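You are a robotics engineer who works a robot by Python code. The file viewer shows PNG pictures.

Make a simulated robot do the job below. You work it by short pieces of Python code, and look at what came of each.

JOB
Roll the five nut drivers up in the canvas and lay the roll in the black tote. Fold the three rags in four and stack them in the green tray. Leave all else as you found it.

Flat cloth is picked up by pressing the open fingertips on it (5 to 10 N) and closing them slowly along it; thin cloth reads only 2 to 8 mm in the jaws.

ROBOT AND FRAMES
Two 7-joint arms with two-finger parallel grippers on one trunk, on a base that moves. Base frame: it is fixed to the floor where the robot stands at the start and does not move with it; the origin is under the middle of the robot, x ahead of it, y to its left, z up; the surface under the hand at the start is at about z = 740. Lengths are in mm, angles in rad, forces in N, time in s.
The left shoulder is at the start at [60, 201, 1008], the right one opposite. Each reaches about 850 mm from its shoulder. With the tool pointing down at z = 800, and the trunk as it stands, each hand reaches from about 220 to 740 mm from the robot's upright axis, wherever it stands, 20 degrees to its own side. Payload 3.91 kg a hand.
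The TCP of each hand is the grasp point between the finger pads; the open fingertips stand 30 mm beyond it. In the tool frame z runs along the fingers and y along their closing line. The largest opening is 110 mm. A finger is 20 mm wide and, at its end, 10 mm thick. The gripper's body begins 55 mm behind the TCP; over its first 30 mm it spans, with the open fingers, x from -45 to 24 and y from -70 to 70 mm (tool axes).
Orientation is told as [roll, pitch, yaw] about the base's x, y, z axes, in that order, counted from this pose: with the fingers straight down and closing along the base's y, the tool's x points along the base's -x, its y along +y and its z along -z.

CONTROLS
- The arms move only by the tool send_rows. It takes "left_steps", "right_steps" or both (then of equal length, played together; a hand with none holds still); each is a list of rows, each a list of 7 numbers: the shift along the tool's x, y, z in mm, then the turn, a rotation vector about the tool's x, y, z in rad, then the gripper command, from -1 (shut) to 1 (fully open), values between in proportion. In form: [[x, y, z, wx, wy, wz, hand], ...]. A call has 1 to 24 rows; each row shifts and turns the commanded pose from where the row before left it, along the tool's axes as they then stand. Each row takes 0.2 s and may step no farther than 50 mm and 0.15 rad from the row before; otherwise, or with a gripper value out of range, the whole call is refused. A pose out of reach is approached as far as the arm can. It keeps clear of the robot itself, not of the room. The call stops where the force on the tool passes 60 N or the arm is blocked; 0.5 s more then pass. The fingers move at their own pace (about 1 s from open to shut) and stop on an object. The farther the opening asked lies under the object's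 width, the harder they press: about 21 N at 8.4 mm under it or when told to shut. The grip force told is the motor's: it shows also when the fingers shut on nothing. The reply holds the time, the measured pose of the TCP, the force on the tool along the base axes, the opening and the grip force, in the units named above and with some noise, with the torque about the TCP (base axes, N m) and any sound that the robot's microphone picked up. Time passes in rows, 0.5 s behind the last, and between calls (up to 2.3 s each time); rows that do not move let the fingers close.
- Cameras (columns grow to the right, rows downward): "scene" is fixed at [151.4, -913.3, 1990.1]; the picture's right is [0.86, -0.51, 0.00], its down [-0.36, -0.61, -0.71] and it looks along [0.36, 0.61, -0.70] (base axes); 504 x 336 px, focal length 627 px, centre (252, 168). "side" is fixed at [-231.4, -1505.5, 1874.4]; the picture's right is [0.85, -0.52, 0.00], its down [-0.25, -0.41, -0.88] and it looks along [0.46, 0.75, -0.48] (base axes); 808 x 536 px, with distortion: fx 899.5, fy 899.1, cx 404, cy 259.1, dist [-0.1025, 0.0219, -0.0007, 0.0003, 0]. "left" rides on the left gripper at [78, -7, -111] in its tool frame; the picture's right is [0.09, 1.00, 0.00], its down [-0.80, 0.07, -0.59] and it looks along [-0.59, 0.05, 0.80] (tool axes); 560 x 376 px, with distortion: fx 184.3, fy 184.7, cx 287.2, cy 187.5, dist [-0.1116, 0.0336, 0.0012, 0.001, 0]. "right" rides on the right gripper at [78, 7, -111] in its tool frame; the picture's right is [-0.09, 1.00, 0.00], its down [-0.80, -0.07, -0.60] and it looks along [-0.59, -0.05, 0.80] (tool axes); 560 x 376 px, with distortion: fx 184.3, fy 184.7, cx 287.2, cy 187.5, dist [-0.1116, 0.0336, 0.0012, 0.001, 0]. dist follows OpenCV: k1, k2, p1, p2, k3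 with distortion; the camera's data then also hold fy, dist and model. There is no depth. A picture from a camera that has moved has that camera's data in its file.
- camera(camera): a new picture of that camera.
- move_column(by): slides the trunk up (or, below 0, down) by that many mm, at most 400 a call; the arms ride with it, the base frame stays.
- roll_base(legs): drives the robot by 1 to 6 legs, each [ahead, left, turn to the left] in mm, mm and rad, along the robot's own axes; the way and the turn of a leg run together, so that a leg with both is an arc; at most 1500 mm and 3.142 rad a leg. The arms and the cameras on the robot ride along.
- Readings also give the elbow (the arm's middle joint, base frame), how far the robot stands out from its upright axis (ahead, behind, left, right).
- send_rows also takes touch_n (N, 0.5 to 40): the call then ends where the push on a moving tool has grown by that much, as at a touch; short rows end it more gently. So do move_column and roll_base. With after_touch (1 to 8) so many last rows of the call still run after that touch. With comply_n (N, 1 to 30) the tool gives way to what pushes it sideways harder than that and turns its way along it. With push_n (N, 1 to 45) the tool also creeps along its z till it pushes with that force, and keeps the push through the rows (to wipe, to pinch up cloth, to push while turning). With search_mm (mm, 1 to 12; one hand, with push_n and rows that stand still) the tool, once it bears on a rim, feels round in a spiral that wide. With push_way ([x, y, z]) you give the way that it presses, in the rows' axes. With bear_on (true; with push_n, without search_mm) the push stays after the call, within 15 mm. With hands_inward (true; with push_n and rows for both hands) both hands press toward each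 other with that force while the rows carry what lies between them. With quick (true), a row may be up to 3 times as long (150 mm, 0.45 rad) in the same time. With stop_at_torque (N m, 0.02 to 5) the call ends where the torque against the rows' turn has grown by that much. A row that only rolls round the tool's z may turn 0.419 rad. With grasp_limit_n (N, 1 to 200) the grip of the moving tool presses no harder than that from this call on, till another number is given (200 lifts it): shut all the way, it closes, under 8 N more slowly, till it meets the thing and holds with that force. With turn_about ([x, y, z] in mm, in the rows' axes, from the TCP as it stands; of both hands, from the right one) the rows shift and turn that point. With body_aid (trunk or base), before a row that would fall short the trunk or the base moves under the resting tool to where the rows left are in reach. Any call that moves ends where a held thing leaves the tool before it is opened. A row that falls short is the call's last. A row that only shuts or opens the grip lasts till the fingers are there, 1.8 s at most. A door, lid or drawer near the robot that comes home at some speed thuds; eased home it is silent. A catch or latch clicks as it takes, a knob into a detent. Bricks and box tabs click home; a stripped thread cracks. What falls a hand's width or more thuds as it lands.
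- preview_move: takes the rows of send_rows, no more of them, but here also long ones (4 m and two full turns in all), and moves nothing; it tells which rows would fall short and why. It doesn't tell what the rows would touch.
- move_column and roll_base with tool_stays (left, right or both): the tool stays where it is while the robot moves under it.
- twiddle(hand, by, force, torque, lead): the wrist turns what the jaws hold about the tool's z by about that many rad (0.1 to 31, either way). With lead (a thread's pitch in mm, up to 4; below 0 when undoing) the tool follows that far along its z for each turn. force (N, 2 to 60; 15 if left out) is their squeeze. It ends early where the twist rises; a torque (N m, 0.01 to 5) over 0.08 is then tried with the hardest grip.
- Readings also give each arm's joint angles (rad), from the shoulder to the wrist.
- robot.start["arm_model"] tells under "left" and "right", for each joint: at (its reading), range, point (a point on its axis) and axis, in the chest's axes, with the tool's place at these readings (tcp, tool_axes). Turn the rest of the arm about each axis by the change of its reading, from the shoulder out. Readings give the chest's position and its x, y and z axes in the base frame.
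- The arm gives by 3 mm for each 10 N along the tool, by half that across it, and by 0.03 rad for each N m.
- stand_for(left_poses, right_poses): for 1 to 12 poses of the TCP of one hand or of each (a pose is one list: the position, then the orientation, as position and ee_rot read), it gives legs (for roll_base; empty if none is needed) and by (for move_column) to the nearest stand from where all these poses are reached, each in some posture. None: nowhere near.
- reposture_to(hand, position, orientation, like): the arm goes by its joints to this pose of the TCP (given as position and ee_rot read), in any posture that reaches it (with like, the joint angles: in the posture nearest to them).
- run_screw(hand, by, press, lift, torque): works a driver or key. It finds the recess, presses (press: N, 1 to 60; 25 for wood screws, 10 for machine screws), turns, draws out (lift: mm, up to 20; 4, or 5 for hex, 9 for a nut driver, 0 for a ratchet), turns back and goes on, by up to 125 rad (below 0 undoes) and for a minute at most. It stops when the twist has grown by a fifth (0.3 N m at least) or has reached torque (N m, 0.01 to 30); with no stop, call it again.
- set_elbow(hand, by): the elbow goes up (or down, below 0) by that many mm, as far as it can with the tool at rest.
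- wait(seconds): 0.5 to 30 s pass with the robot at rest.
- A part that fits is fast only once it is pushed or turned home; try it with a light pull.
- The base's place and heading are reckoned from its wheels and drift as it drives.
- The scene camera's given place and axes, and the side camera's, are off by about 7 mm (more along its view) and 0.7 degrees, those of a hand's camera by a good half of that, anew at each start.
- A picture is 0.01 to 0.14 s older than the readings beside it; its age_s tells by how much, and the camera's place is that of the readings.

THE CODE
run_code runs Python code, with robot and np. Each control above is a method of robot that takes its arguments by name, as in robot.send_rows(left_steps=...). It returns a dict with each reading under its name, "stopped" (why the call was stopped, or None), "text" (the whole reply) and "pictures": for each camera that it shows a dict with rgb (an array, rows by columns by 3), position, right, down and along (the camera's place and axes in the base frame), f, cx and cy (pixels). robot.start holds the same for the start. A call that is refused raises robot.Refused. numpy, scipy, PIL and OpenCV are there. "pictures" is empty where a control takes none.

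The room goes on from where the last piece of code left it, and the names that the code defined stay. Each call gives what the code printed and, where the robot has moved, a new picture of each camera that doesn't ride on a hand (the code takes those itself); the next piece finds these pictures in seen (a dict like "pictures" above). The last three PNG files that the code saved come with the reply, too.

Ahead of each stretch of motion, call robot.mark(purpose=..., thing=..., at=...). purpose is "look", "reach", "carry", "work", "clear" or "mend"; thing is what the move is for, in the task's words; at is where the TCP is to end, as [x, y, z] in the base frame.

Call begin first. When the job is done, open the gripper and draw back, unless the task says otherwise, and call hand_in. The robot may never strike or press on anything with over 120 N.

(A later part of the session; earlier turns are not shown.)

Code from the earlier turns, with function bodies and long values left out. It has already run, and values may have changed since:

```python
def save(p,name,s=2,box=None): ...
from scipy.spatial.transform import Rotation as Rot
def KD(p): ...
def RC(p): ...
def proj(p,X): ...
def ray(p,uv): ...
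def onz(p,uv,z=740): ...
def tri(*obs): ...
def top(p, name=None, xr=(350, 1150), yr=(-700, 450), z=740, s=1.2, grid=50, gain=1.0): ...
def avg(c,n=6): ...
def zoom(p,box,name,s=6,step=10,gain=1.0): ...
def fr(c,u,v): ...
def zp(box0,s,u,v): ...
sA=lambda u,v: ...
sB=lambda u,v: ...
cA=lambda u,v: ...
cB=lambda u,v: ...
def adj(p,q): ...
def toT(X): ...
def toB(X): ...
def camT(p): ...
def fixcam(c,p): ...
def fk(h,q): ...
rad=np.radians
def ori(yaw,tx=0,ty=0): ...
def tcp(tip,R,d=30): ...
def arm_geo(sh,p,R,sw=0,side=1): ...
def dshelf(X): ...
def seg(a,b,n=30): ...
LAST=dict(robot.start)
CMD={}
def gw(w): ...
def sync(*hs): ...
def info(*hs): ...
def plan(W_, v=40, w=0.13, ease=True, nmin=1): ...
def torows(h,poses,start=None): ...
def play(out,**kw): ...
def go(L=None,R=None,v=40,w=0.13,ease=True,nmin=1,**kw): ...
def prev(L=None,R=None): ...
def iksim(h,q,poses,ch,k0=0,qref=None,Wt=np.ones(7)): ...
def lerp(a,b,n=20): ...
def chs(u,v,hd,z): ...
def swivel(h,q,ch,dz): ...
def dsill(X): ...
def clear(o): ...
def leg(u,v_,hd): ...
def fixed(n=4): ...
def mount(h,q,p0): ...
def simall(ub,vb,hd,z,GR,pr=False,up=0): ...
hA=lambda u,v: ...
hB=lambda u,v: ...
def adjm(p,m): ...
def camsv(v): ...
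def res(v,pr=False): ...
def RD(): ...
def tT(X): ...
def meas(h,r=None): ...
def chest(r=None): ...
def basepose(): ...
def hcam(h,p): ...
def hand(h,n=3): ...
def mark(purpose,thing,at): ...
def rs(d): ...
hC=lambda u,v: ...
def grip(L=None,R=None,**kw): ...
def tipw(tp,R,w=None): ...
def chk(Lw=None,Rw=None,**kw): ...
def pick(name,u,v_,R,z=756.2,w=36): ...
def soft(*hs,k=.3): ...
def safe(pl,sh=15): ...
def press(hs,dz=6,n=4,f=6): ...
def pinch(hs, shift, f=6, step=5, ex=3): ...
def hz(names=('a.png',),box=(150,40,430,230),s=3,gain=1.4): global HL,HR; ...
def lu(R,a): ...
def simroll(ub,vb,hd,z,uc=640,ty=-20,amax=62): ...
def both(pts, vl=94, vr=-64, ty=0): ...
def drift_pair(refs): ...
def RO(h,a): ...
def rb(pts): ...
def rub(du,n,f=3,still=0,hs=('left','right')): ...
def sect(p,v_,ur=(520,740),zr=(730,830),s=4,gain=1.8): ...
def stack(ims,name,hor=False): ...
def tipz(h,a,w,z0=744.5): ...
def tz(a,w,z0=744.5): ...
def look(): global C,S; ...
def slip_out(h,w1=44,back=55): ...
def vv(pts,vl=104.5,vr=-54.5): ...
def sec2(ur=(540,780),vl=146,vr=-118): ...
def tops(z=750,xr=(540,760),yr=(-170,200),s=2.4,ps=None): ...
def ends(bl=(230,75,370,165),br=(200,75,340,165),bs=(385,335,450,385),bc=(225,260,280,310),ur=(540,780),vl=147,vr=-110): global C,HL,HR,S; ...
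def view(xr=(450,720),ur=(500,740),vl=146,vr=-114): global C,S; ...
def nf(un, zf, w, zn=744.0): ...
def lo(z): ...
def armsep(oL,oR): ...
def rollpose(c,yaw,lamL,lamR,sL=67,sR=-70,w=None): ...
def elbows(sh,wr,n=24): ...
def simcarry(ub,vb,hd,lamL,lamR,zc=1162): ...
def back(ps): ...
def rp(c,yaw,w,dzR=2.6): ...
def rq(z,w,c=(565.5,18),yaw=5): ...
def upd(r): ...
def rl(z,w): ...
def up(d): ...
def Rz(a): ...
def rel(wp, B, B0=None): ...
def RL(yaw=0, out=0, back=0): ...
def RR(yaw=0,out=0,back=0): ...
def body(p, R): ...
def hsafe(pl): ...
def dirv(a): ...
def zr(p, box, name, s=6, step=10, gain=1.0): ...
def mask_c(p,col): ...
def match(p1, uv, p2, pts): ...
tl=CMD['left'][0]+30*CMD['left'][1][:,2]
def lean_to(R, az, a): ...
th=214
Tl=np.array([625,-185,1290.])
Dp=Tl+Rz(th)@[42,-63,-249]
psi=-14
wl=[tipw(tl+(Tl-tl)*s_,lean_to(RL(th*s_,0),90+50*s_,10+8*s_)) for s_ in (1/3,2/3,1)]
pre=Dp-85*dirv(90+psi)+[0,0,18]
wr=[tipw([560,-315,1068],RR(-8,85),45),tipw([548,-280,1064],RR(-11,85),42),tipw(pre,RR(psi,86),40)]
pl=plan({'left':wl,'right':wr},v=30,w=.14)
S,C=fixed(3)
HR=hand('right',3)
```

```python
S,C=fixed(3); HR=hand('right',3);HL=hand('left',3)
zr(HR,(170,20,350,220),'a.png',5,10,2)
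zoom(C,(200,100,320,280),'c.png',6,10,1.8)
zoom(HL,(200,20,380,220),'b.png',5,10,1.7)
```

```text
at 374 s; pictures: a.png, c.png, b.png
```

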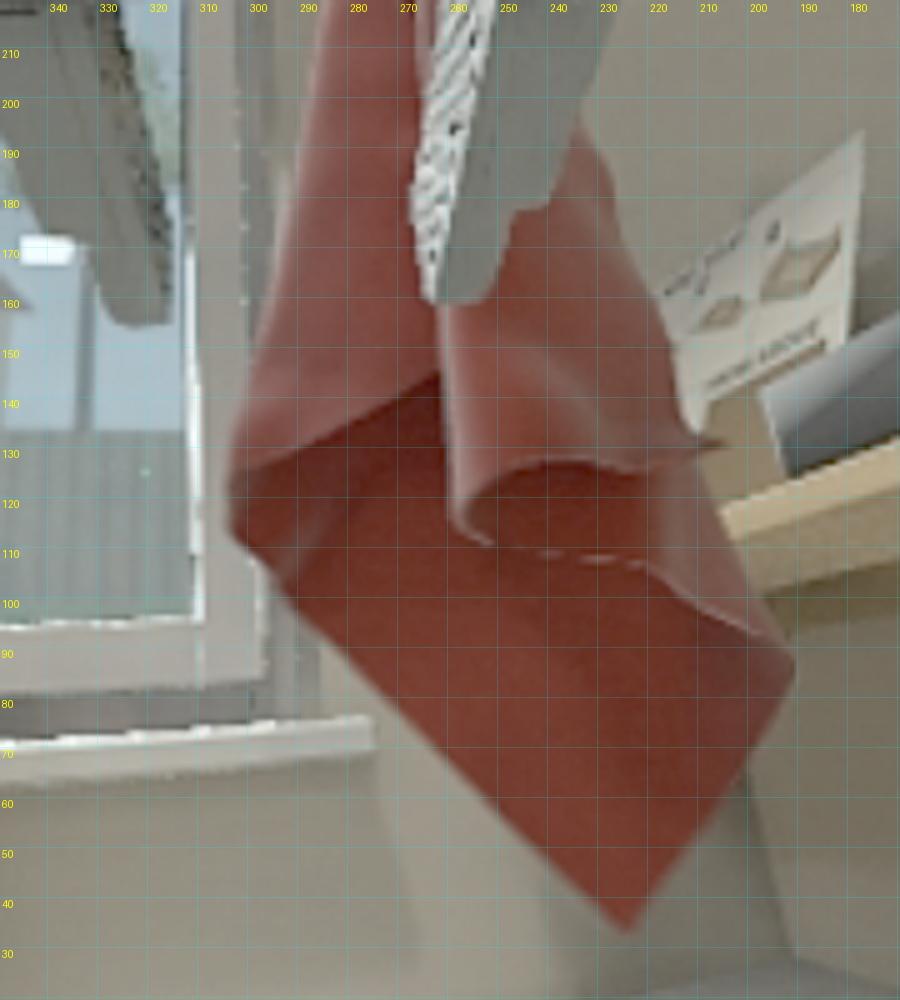

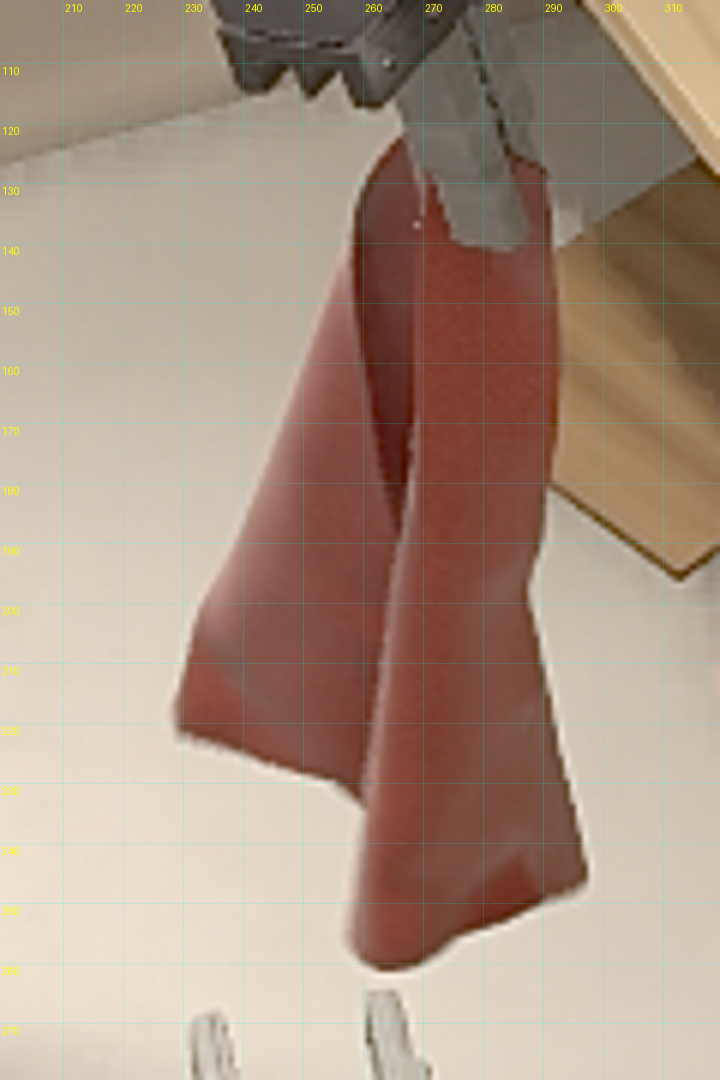

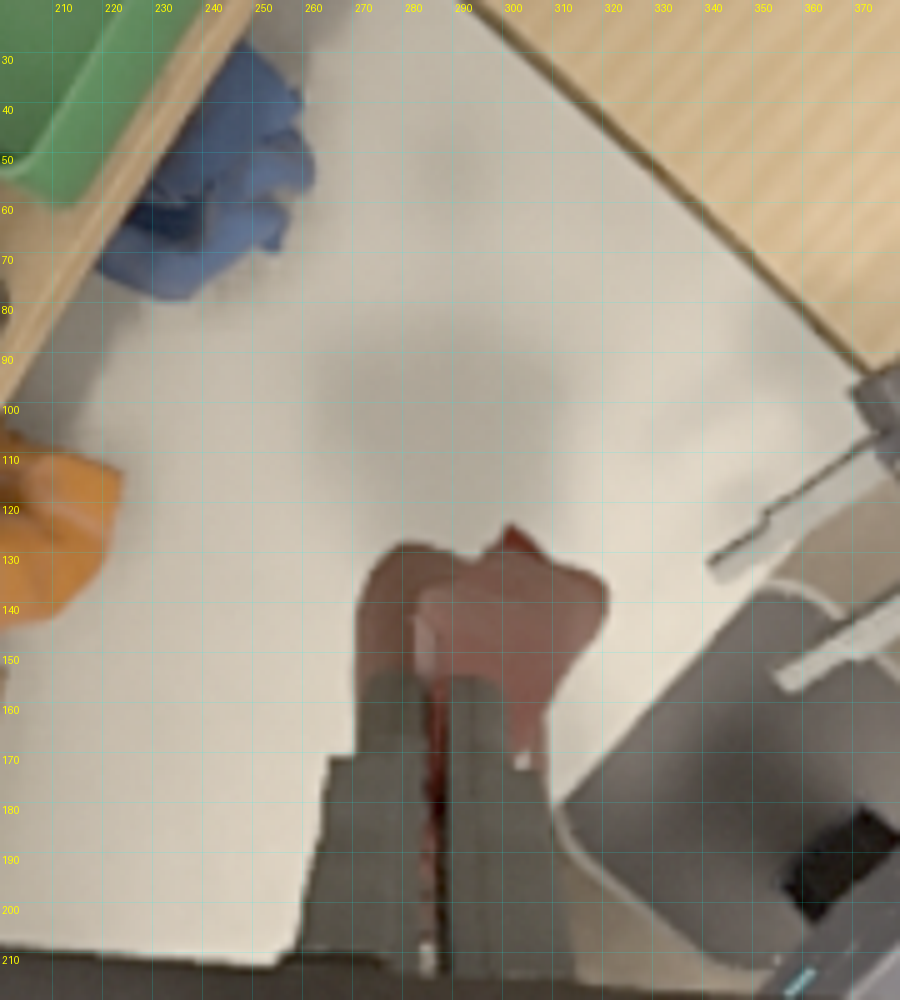

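```python
tl=CMD['left'][0]+30*CMD['left'][1][:,2];print(tl)
print(tri((HR,(206,131)),(C,(297.3,246)),(HL,(301,124))))
print(tri((HR,(206,131)),(HL,(301,124))),tri((HR,(206,131)),(C,(297.3,246))),tri((HR,(206,131)),(C,(289,250))))
rimC=[(297,246),(289,250),(275,256),(270,260),(263,261),(258,257)]
for uv in ((216,127),(226,125.5),(240,127.5),(252,124.5),(258,117)):print(uv,match(HR,uv,C,rimC))
print(tri((HR,(227,33)),(C,(260,234))),tri((HR,(193,87)),(HL,(274,133))))
zoom(C,(250,215,310,270),'c.png',14,10,2.2)
zoom(HL,(260,115,330,175),'b.png',12,10,2)
```

```text
[ 625. -185. 1290.]
(array([ 639.4, -222.1, 1034.2]), [5.6, 8.9, 3.8])
(array([ 634.7, -221. , 1033.3]), [1.2, 1.2]) (array([ 642.7, -220.3, 1033.6]), [7.0, 7.0]) (array([ 629.4, -226.1, 1031.8]), [0.4, 0.4])
(216, 127) (array([ 615.6, -225.3, 1028.4]), [0.1, 0.1])
(226, 125.5) (array([ 603.5, -225.4, 1027.5]), [0.1, 0.1])
(240, 127.5) (array([ 584.9, -230.9, 1028.9]), [0.1, 0.1])
(252, 124.5) (array([ 574.2, -226.3, 1027.7]), [0.0, 0.0])
(258, 117) (array([ 572. , -214.6, 1023.2]), [0.1, 0.1])
(array([640. , -95.6, 925.5]), [11.1, 11.1]) (array([ 674.8, -166.2,  988. ]), [3.0, 3.0])
at 374 s; pictures: c.png, b.png
```

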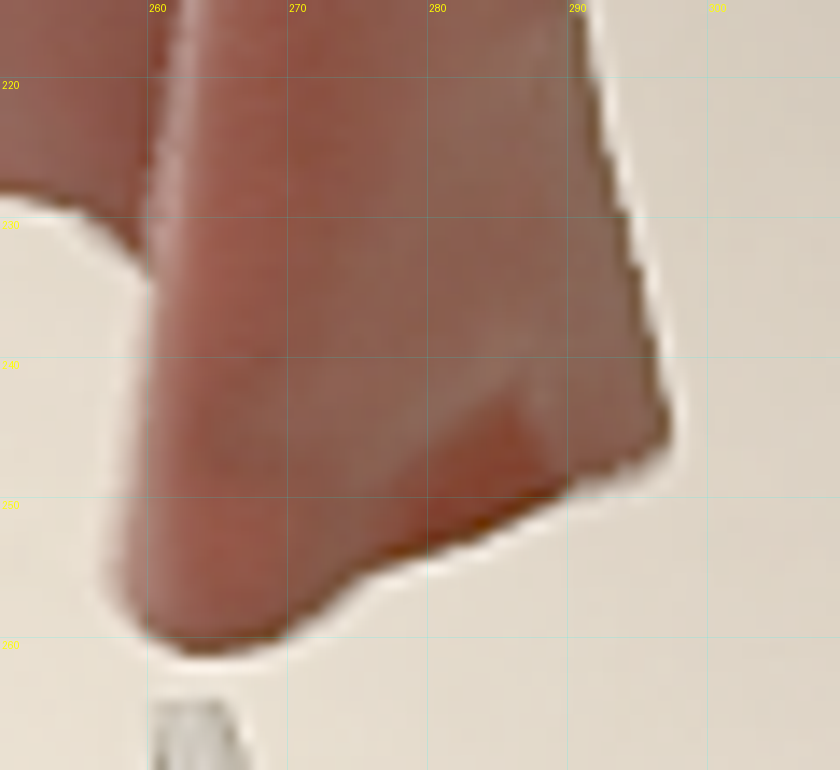

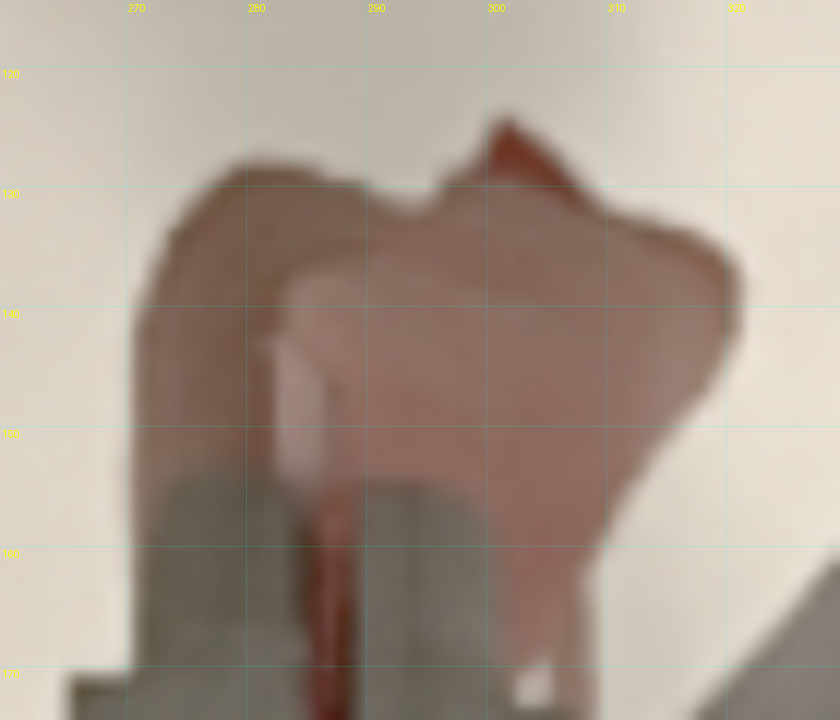

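```python
Rl0=CMD['left'][1];Tl=np.array([590,-170,1290.])
wl=[tipw(Tl,Rz(-65)@Rl0)]
wr=[tipw([585,-270,1050],RR(18,88),36)]
pl=plan({'left':wl,'right':wr},v=30,w=.085);hsafe(pl);safe(pl);r=prev(wl,wr)
assert 'every row' in r['text']
mark('reach','red rag',wr[-1][0])
play(pl);info()
S,C=fixed(2); HR=hand('right',2);HL=hand('left',2)
zr(HR,(200,30,380,220),'a.png',5,10,2)
zoom(C,(200,100,320,280),'c.png',6,10,1.8)
```

```text
left hand to shelf+bins 246.0 lowest body z 1352.0 max v -28.0
right hand to shelf+bins 129.0 lowest body z 954.0 max v -240.0
hand-hand 220.0
left 15 {'shelf': 464, 'elbv': 71, 'sill': 416, 'err': 0, 'elb': [359.0, 71.0, 1439.0], 'q': [-0.26, 0.5, 0.44, 1.07, -0.19, 1.7, 1.69]}
right 15 {'shelf': 138, 'elbv': -589, 'sill': 805, 'err': 0, 'elb': [448.0, -589.0, 1269.0], 'q': [0.51, 1.0, 0.39, 1.5, 0.64, 1.46, -2.31]}
every row is in reach
left tcp [ 592.3 -160.3 1318.6] tip [ 589.8 -169.3 1290.1] err [-0.1  0.7  0.1] 0.2 F [ 0.3 -0.5 -0.5] w 2.0 gf 21.6 elb [ 356.   73. 1439.] q [-0.25  0.49  0.45  1.08 -0.2   1.7   1.69]
right tcp [ 594.2 -298.8 1050. ] tip [ 585.  -270.3 1048.9] err [-0.  -0.3 -1. ] 0.2 F [0.8 0.  0.5] w 35.4 gf 0.1 elb [ 447. -590. 1271.] q [ 0.52  1.    0.39  1.51  0.64  1.46 -2.31]
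t 377.8 stopped None {}
at 379 s; pictures: scene, side, a.png, c.png
```

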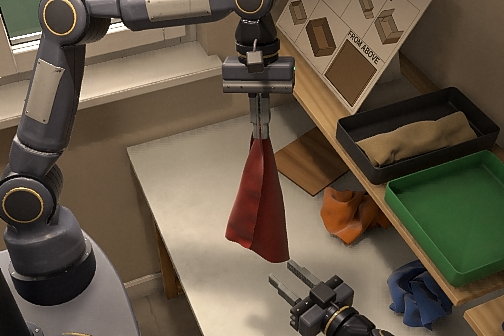

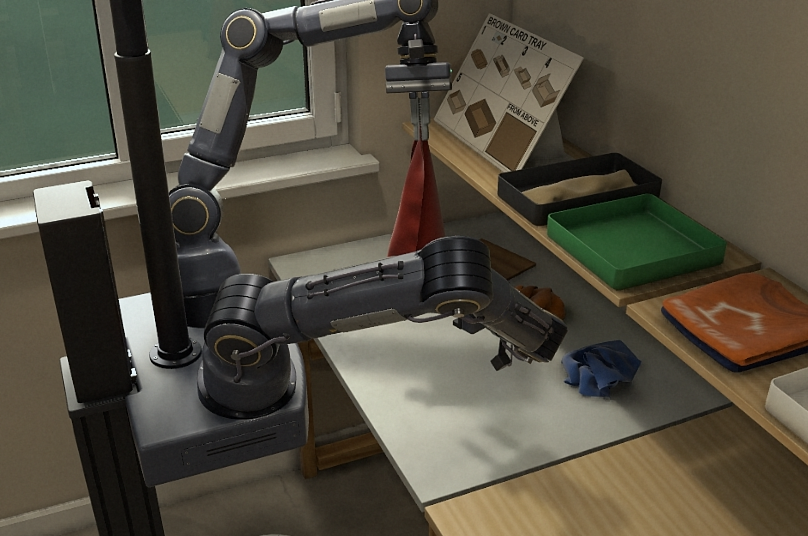

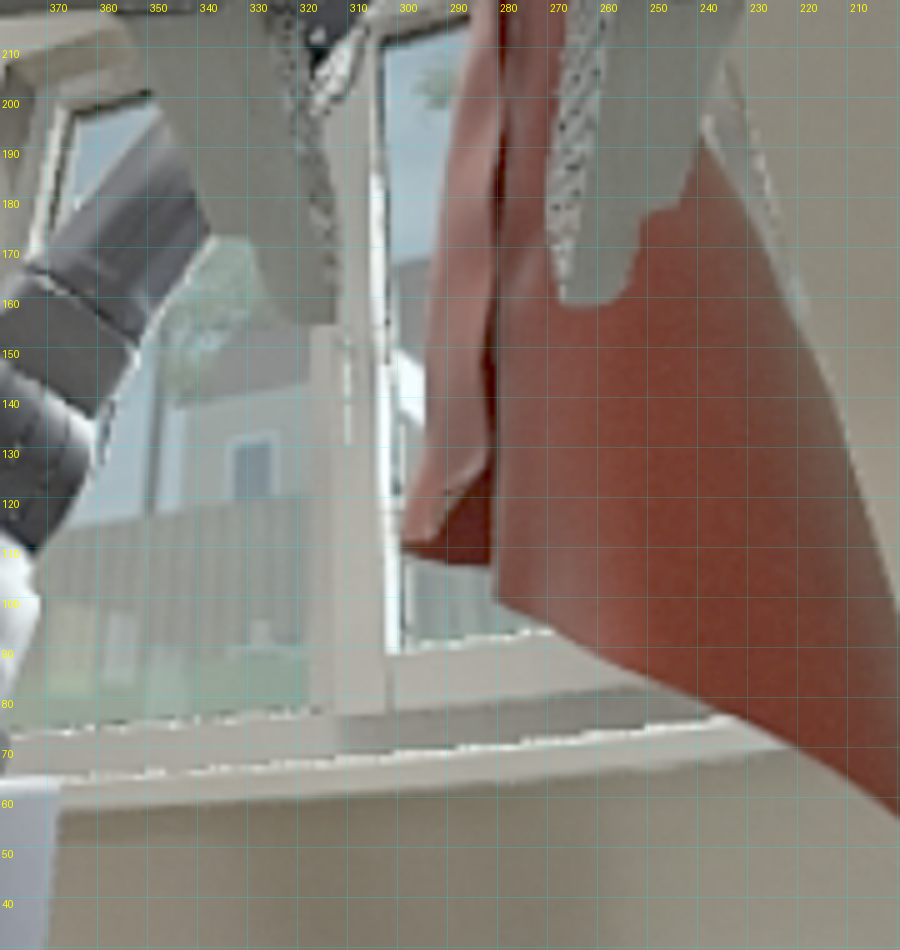

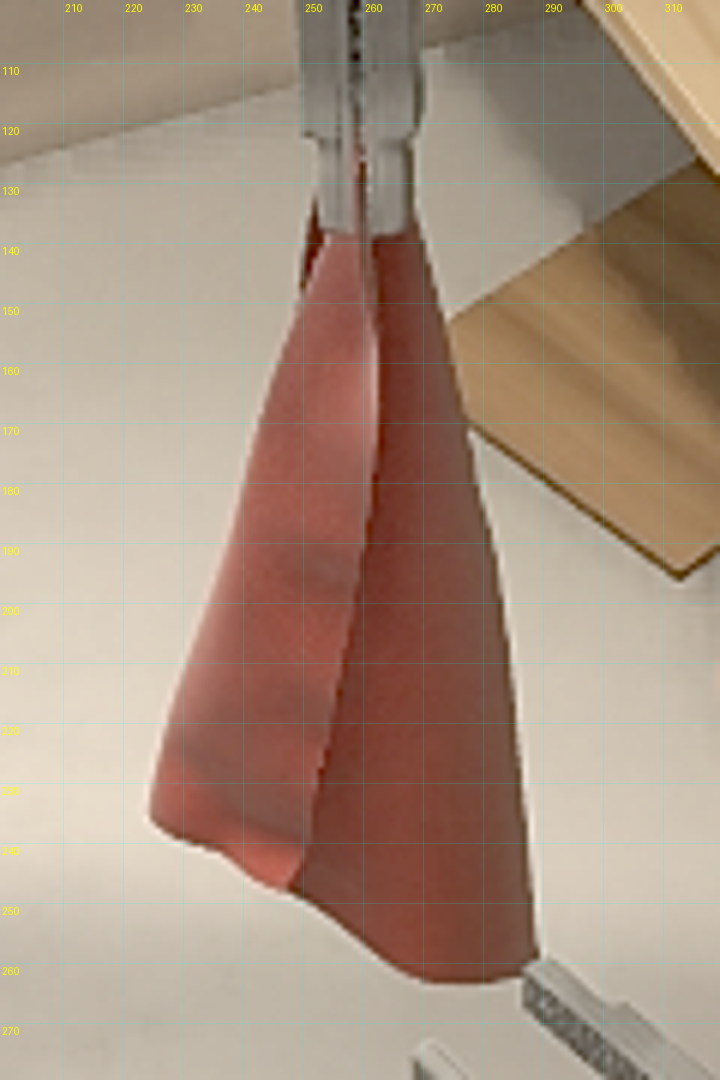

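```python
S,C=fixed(2); HR=hand('right',4);HL=hand('left',2)
zr(HR,(255,85,325,185),'a.png',10,10,2)
zoom(C,(215,195,295,270),'c.png',11,10,1.8)
zoom(HL,(240,90,340,190),'b.png',8,10,1.7)
```

```text
at 379 s; pictures: a.png, c.png, b.png
```

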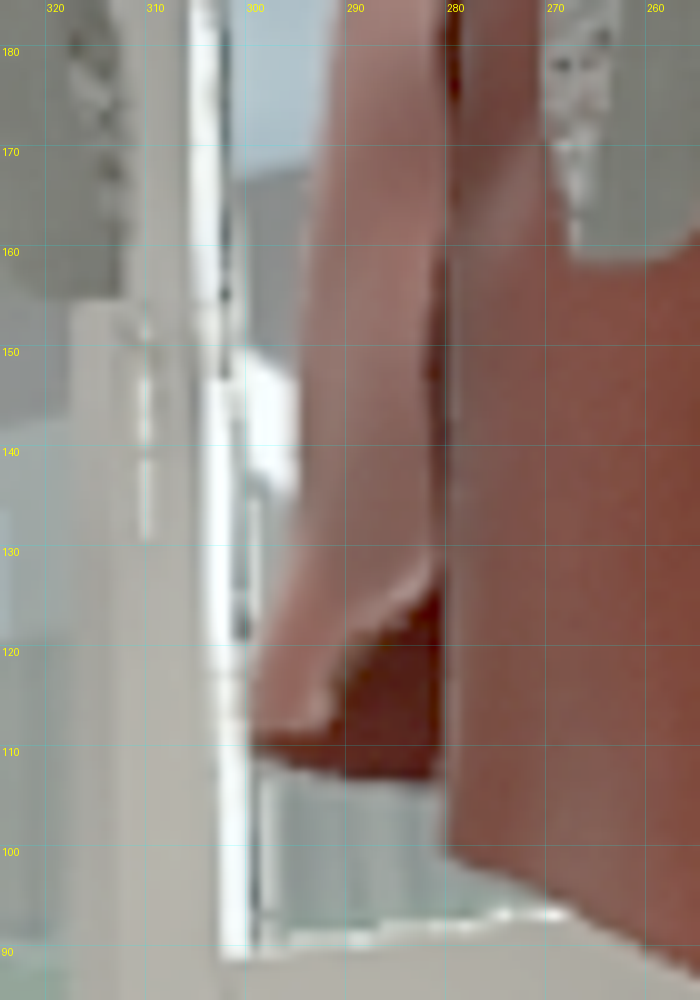

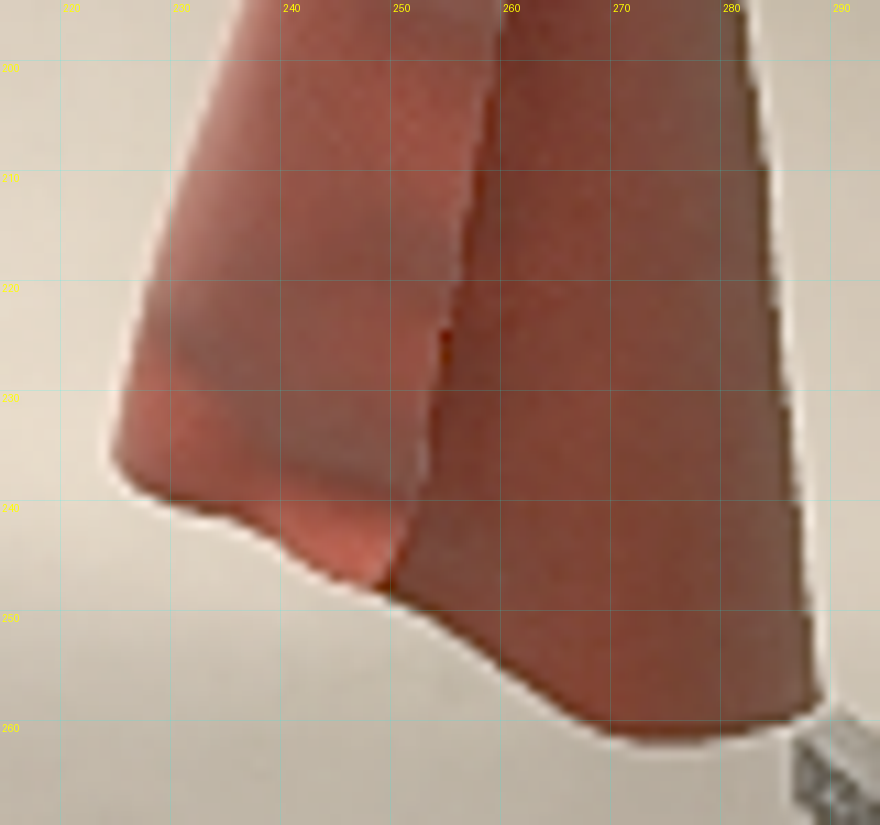

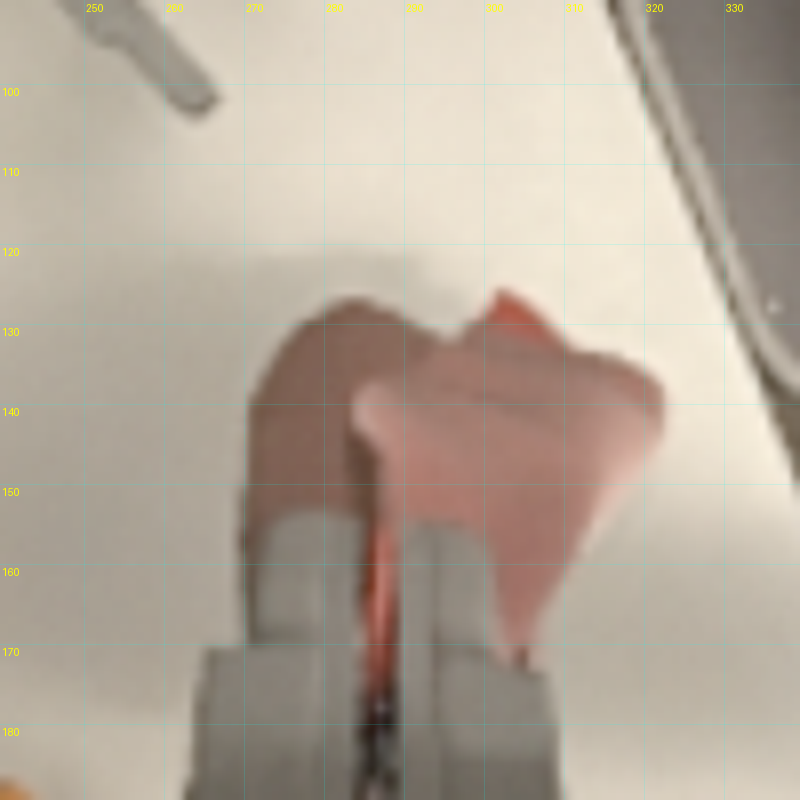

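```python
print(tri((HR,(282,127)),(C,(249,247.5)),(HL,(302,125.5))))
edgeC=[(249,247.5),(252.5,240),(253.5,230),(256,220),(257.5,210),(259.5,198)]
for uv in ((281.5,135),(282,145),(281.5,155),(280.5,170)):print('edge',uv,match(HR,uv,C,edgeC))
rimC=[(249,247.5),(243,246.5),(235,242),(227,239),(224.5,236)]
for uv in ((290,120),(293,112),(299,111)):print('rim',uv,match(HR,uv,C,rimC))
rimC=[(249,248),(255,251),(262,257),(270,261.5),(280,261.5),(289,258)]
for uv in ((280,99),(270,94),(260,88),(240,78)):print('layer',uv,match(HR,uv,C,rimC))
print(HR['position'])
```

```text
(array([ 563.2, -191. , 1035.8]), [6.3, 2.9, 3.8])
edge (281.5, 135) (array([ 570.3, -187.8, 1047.5]), [0.1, 0.1])
edge (282, 145) (array([ 571.1, -187.7, 1060.5]), [0.0, 0.0])
edge (281.5, 155) (array([ 572.9, -186.3, 1074.5]), [0.0, 0.0])
edge (280.5, 170) (array([ 576.8, -186.4, 1095.9]), [0.0, 0.0])
rim (290, 120) (array([ 557.6, -187.1, 1031.4]), [0.0, 0.0])
rim (293, 112) (array([ 547.1, -169.2, 1026.5]), [0.0, 0.0])
rim (299, 111) (array([ 534.1, -155.9, 1029.4]), [0.1, 0.1])
layer (280, 99) (array([ 566.3, -175.8, 1008.4]), [2.1, 2.1])
layer (270, 94) (array([ 575.6, -176. , 1000.5]), [0.1, 0.1])
layer (260, 88) (array([ 589.4, -194.9,  991.2]), [0.0, 0.0])
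layer (240, 78) (array([ 608.6, -204.3,  979.4]), [0.0, 0.0])
[ 624.93065882 -403.71076338  975.89609989]
at 379 s; pictures: none, as the robot has not moved
```

```python
Ed=np.array([567,-182.5,1051]);ap=dirv(120);n_=dirv(30)
wl=[tipw(Tl,Rz(-15)@CMD['left'][1])]
wr=[tipw(Ed-7*n_-22*ap,RR(30,89),26)]
pl=plan({'left':wl,'right':wr},v=11,w=.04);hsafe(pl);safe(pl);r=prev(wl,wr)
assert 'every row' in r['text']
mark('reach','red rag',wr[-1][0])
play(pl);info()
S,C=fixed(2); HR=hand('right',3)
zr(HR,(240,90,340,210),'a.png',8,10,2)
zoom(C,(215,195,305,280),'c.png',10,10,1.8)
```

```text
left hand to shelf+bins 270.0 lowest body z 1352.0 max v -28.0
right hand to shelf+bins 101.0 lowest body z 953.0 max v -175.0
hand-hand 204.0
left 8 {'shelf': 457, 'elbv': 72, 'sill': 416, 'err': 0, 'elb': [380.0, 64.0, 1429.0], 'q': [-0.25, 0.57, 0.49, 0.99, -0.22, 1.81, 1.46]}
right 8 {'shelf': 106, 'elbv': -543, 'sill': 805, 'err': 0, 'elb': [486.0, -543.0, 1250.0], 'q': [0.35, 1.11, 0.42, 1.4, 0.59, 1.51, -2.25]}
every row is in reach
left tcp [ 594.4 -161.6 1318.7] tip [ 589.8 -169.6 1290.2] err [-0.2  0.4  0.2] 0.1 F [-0.3 -0.4 -0.5] w 2.0 gf 20.8 elb [ 376.   65. 1430.] q [-0.25  0.56  0.49  0.99 -0.22  1.81  1.46]
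right tcp [ 587.1 -231.6 1050.1] tip [ 572.  -205.6 1049.7] err [ 0.2 -0.5 -1.4] 0.3 F [ 1.  -0.2  0.7] w 26.4 gf 0.2 elb [ 485. -545. 1250.] q [ 0.36  1.12  0.43  1.41  0.58  1.51 -2.24]
t 380.8 stopped None {}
at 381 s; pictures: scene, side, a.png, c.png
```

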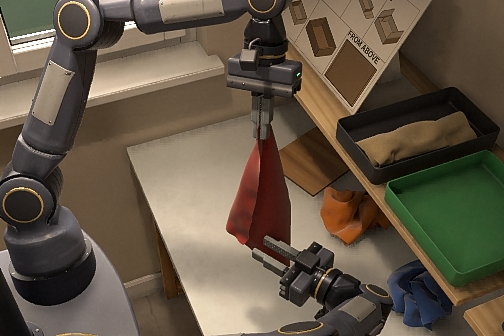

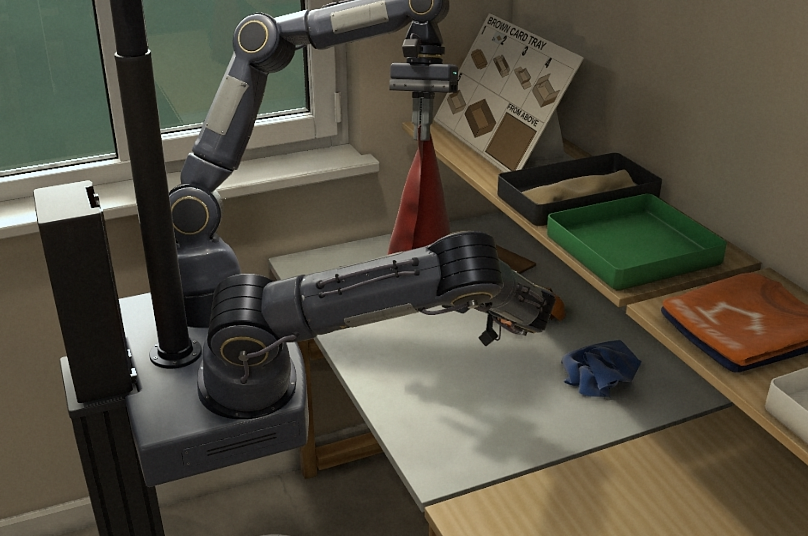

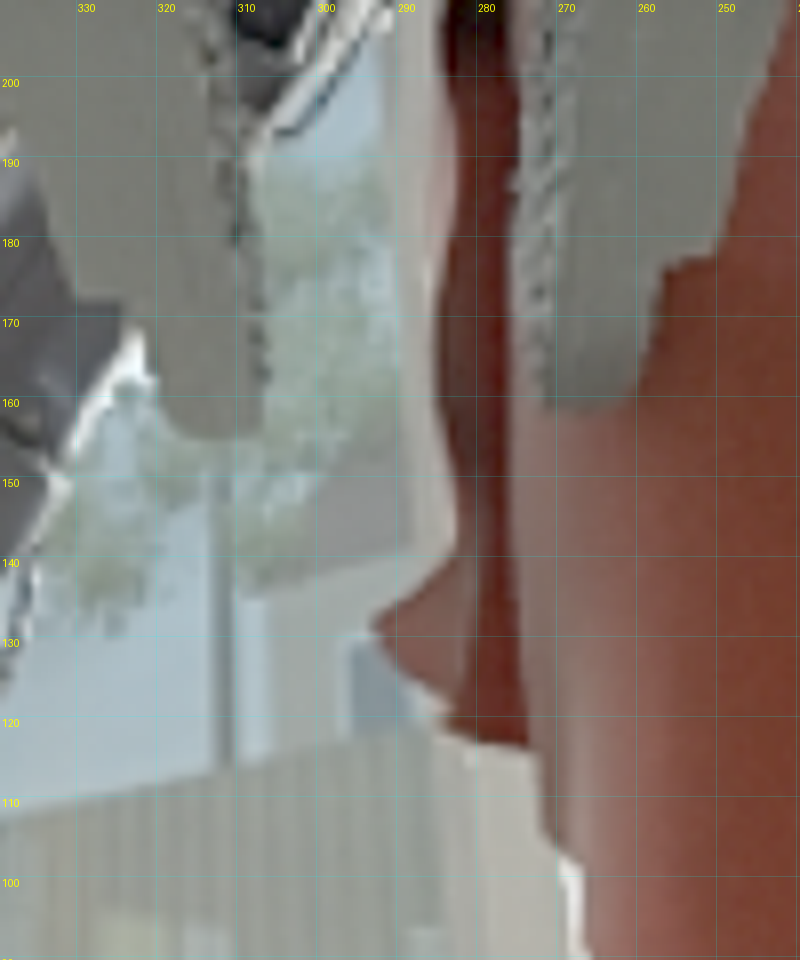

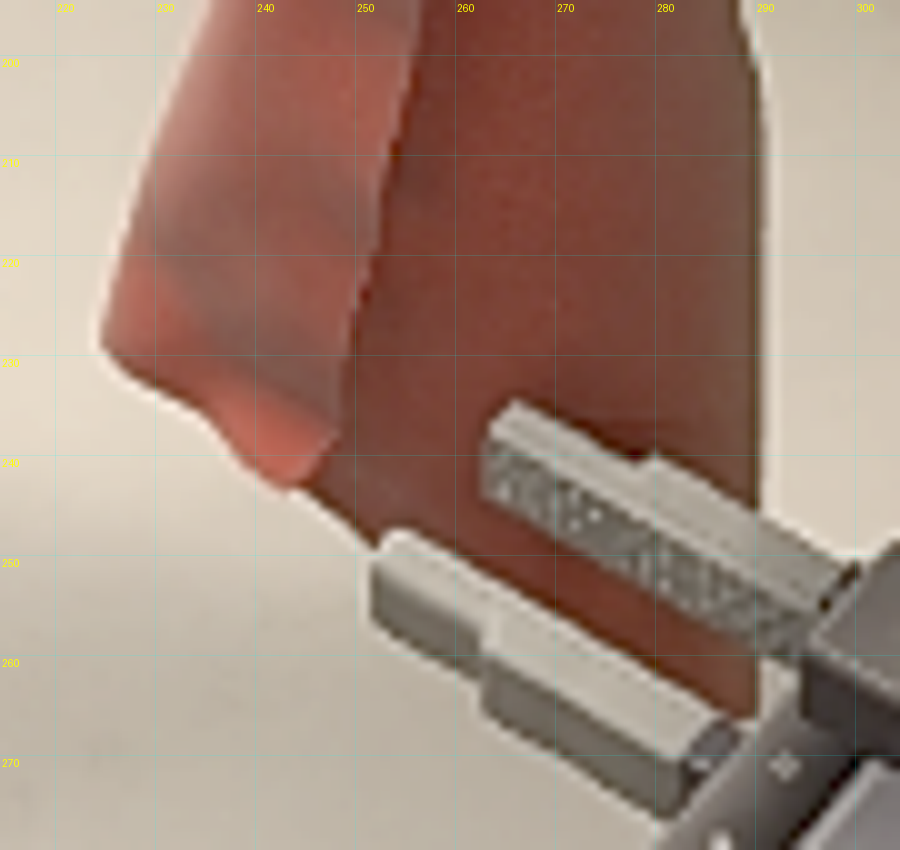

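```python
print(tri((HR,(293,131)),(C,(243,243))))
X,e=match(HR,(283,146),C,[(243,243),(248,238),(249,228),(251.5,220)]);print(X,e)
tr=meas('right')[0]+30*meas('right')[1][:,2];print((X-tr)@ap,(X-tr)@n_)
goal=X+25*ap+(5-13)*n_;goal[2]=1051
mark('reach','red rag',tcp(goal,RR(30,89)))
go(R=[tipw(goal,RR(30,89),26)],v=9);info('right')
S,C=fixed(2); HR=hand('right',3)
zr(HR,(240,100,340,220),'a.png',8,10,2)
zoom(C,(215,195,305,280),'c.png',10,10,1.8)
```

```text
(array([ 553.9, -176.7, 1031.6]), [1.6, 1.6])
[ 564.5 -177.  1042.6] [0.2, 0.2]
28.566772018125917 7.775173631382616
right tcp [ 560.4 -185.9 1050.4] tip [ 545.3 -160.  1050. ] err [ 0.3 -0.6 -1.1] 0.3 F [ 1.1 -0.2  0.5] w 26.4 gf 0.0 elb [ 490. -533. 1254.] q [ 0.31  1.12  0.46  1.53  0.62  1.36 -2.27]
t 383.3 stopped None {}
at 384 s; pictures: scene, side, a.png, c.png
```

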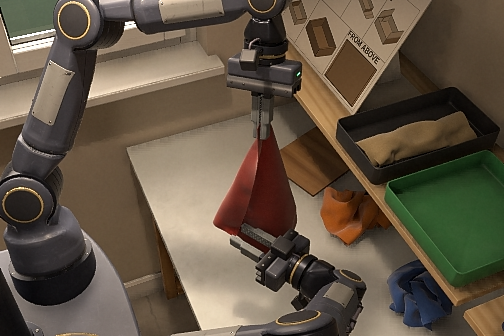

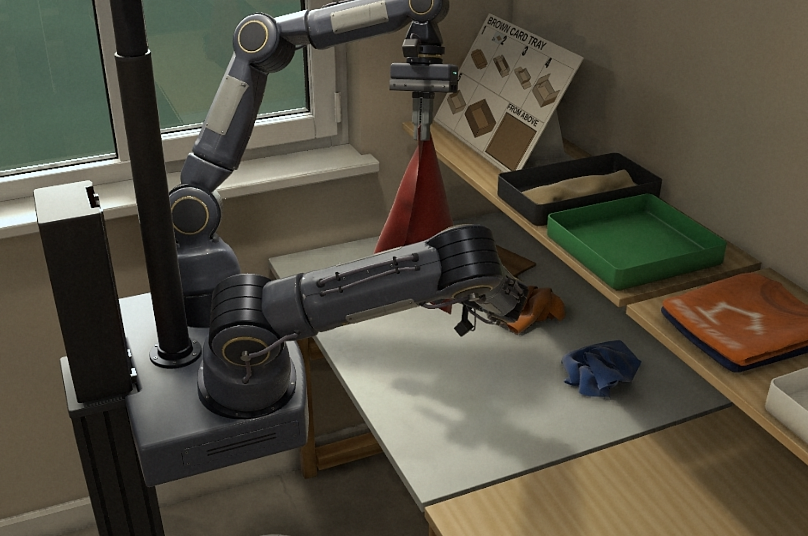

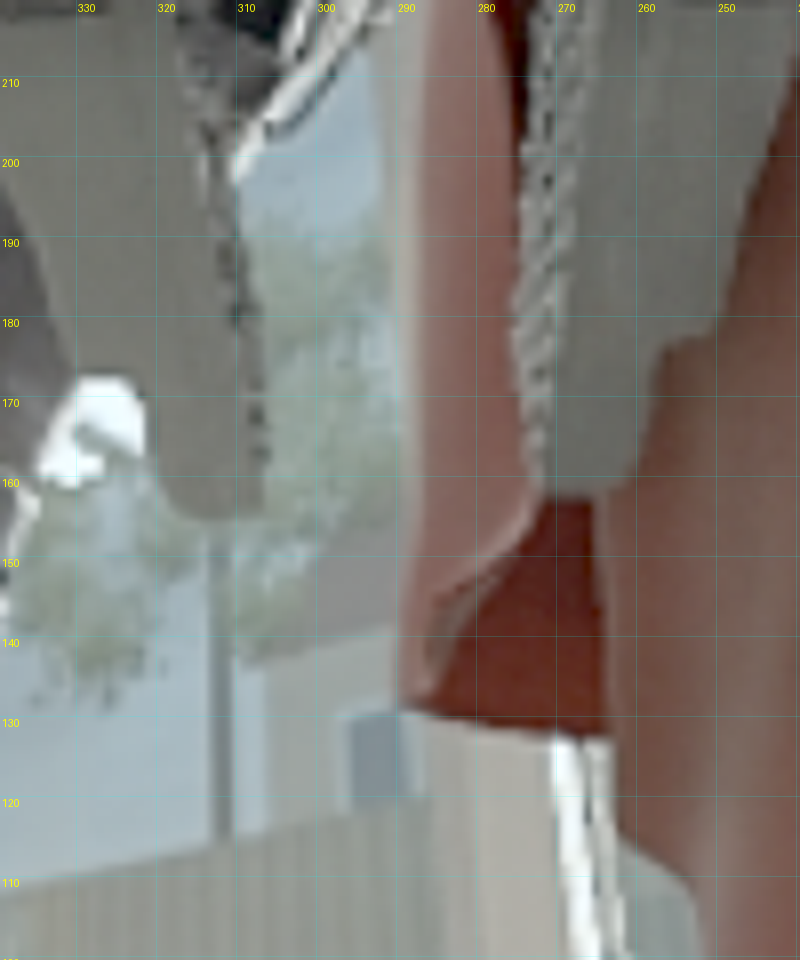

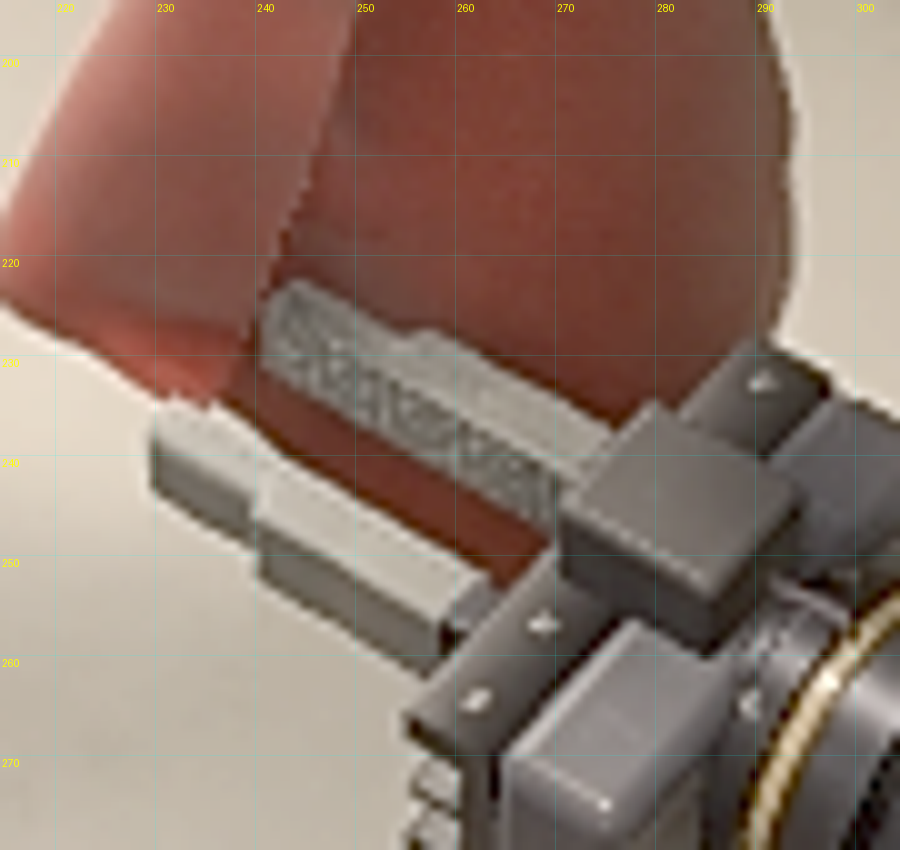

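```python
g2=goal+3*n_+6*ap;g2[2]=1016
mark('mend','red rag',tcp(g2,RR(30,89)))
go(R=[tipw(goal+[0,0,-24],RR(30,89),26),tipw(g2,RR(30,89),28)],v=10);info('right')
S,C=fixed(2); HR=hand('right',3)
zr(HR,(240,100,340,220),'a.png',8,10,2)
zoom(C,(205,195,305,280),'c.png',9,10,1.8)
```

```text
right tcp [ 560.1 -179.5 1015.4] tip [ 545.1 -153.5 1015. ] err [ 0.5 -0.9 -1.1] 0.3 F [ 1.1 -0.1  0.8] w 26.4 gf 0.1 elb [ 501. -528. 1227.] q [ 0.31  1.2   0.44  1.49  0.59  1.34 -2.32]
t 385.7 stopped None {}
at 387 s; pictures: scene, side, a.png, c.png
```

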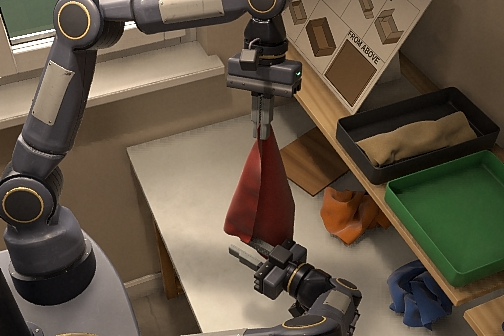

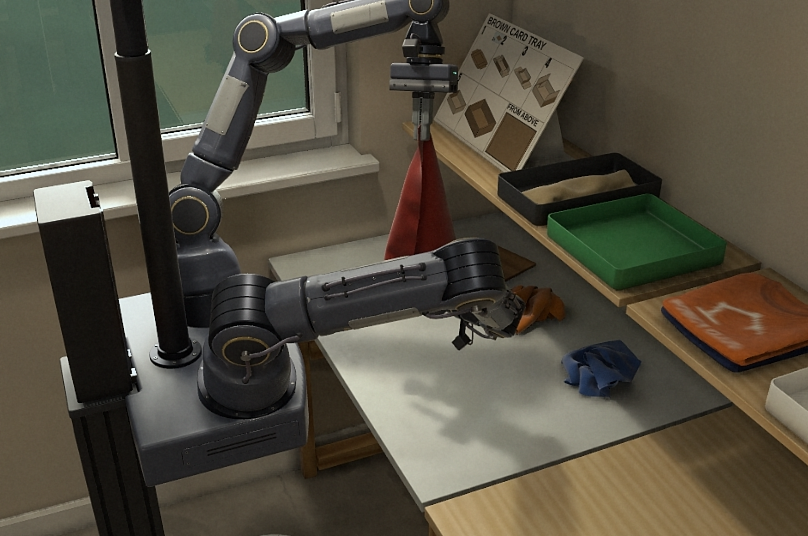

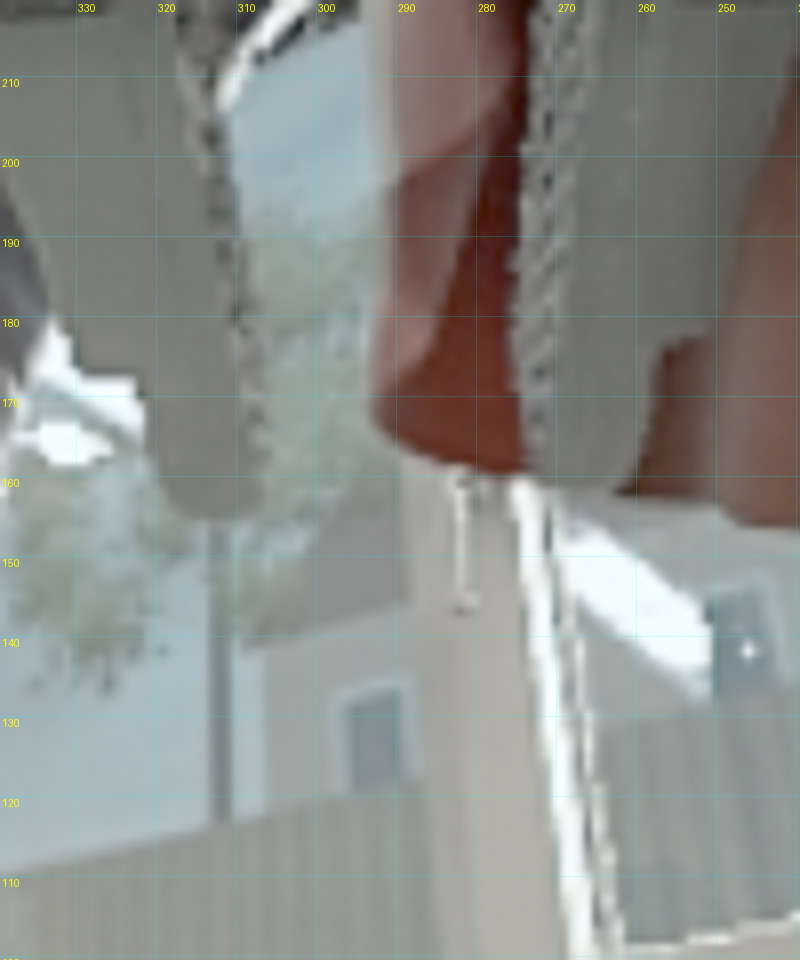

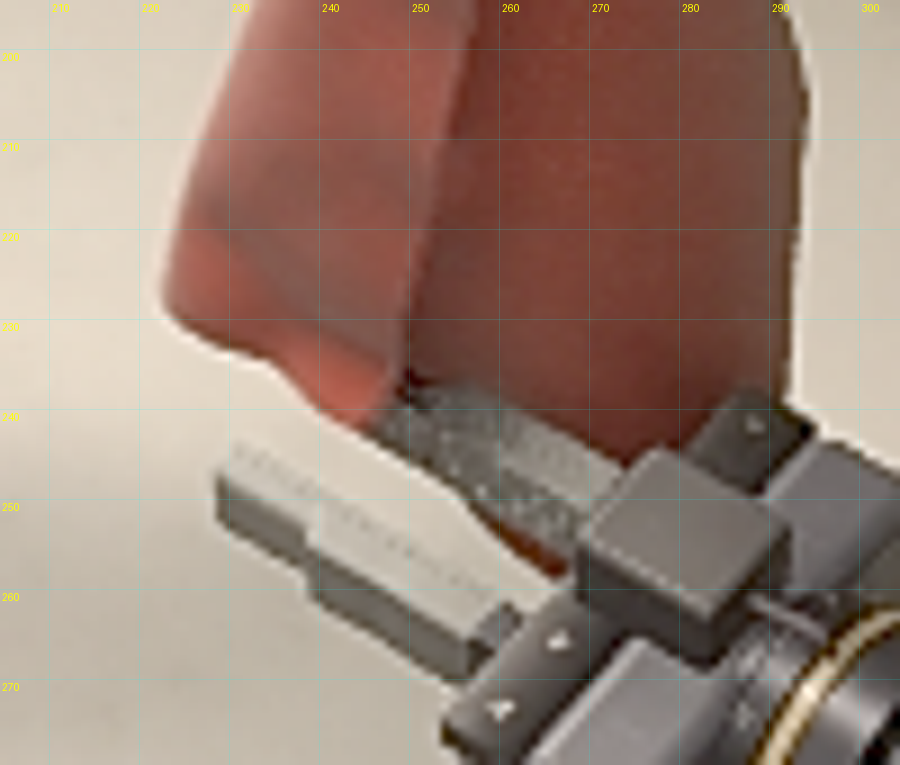

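```python
X,e=tri((HR,(291,196)),(C,(244,242)));tr=meas('right')[0]+30*meas('right')[1][:,2];print(X,e,(X-tr)@ap,(X-tr)@n_)
X2,e=match(HR,(277,212),C,[(244,242),(248.5,237),(250,229),(252,220)]);print(X2,e,(X2-tr)@ap,(X2-tr)@n_)
g3=tr+((X2-tr)@ap+25)*ap+1.5*n_;g3[2]=X[2]+18;print(g3)
mark('reach','red rag',tcp(g3,RR(30,89)))
go(R=[tipw(g3,RR(30,89),28)],v=9);info('right')
S,C=fixed(2); HR=hand('right',3)
zr(HR,(240,100,340,220),'a.png',8,10,2)
zoom(C,(205,195,305,280),'c.png',9,10,1.8)
```

```text
[ 558.8 -172.2 1028.9] [0.2, 0.2] -23.01620527801836 2.5475724237044792
[ 571.1 -168.7 1041.8] [0.1, 0.1] -26.13511636477286 14.949684890253135
[ 546.95223121 -153.77420735 1046.9       ]
right tcp [ 562.  -180.2 1047. ] tip [ 546.9 -154.2 1046.6] err [ 0.  -0.4 -0.4] 0.3 F [0.9 0.  0.7] w 26.4 gf 0.0 elb [ 493. -528. 1251.] q [ 0.3   1.13  0.45  1.52  0.62  1.36 -2.28]
t 387.9 stopped None {}
at 388 s; pictures: scene, side, a.png, c.png
```

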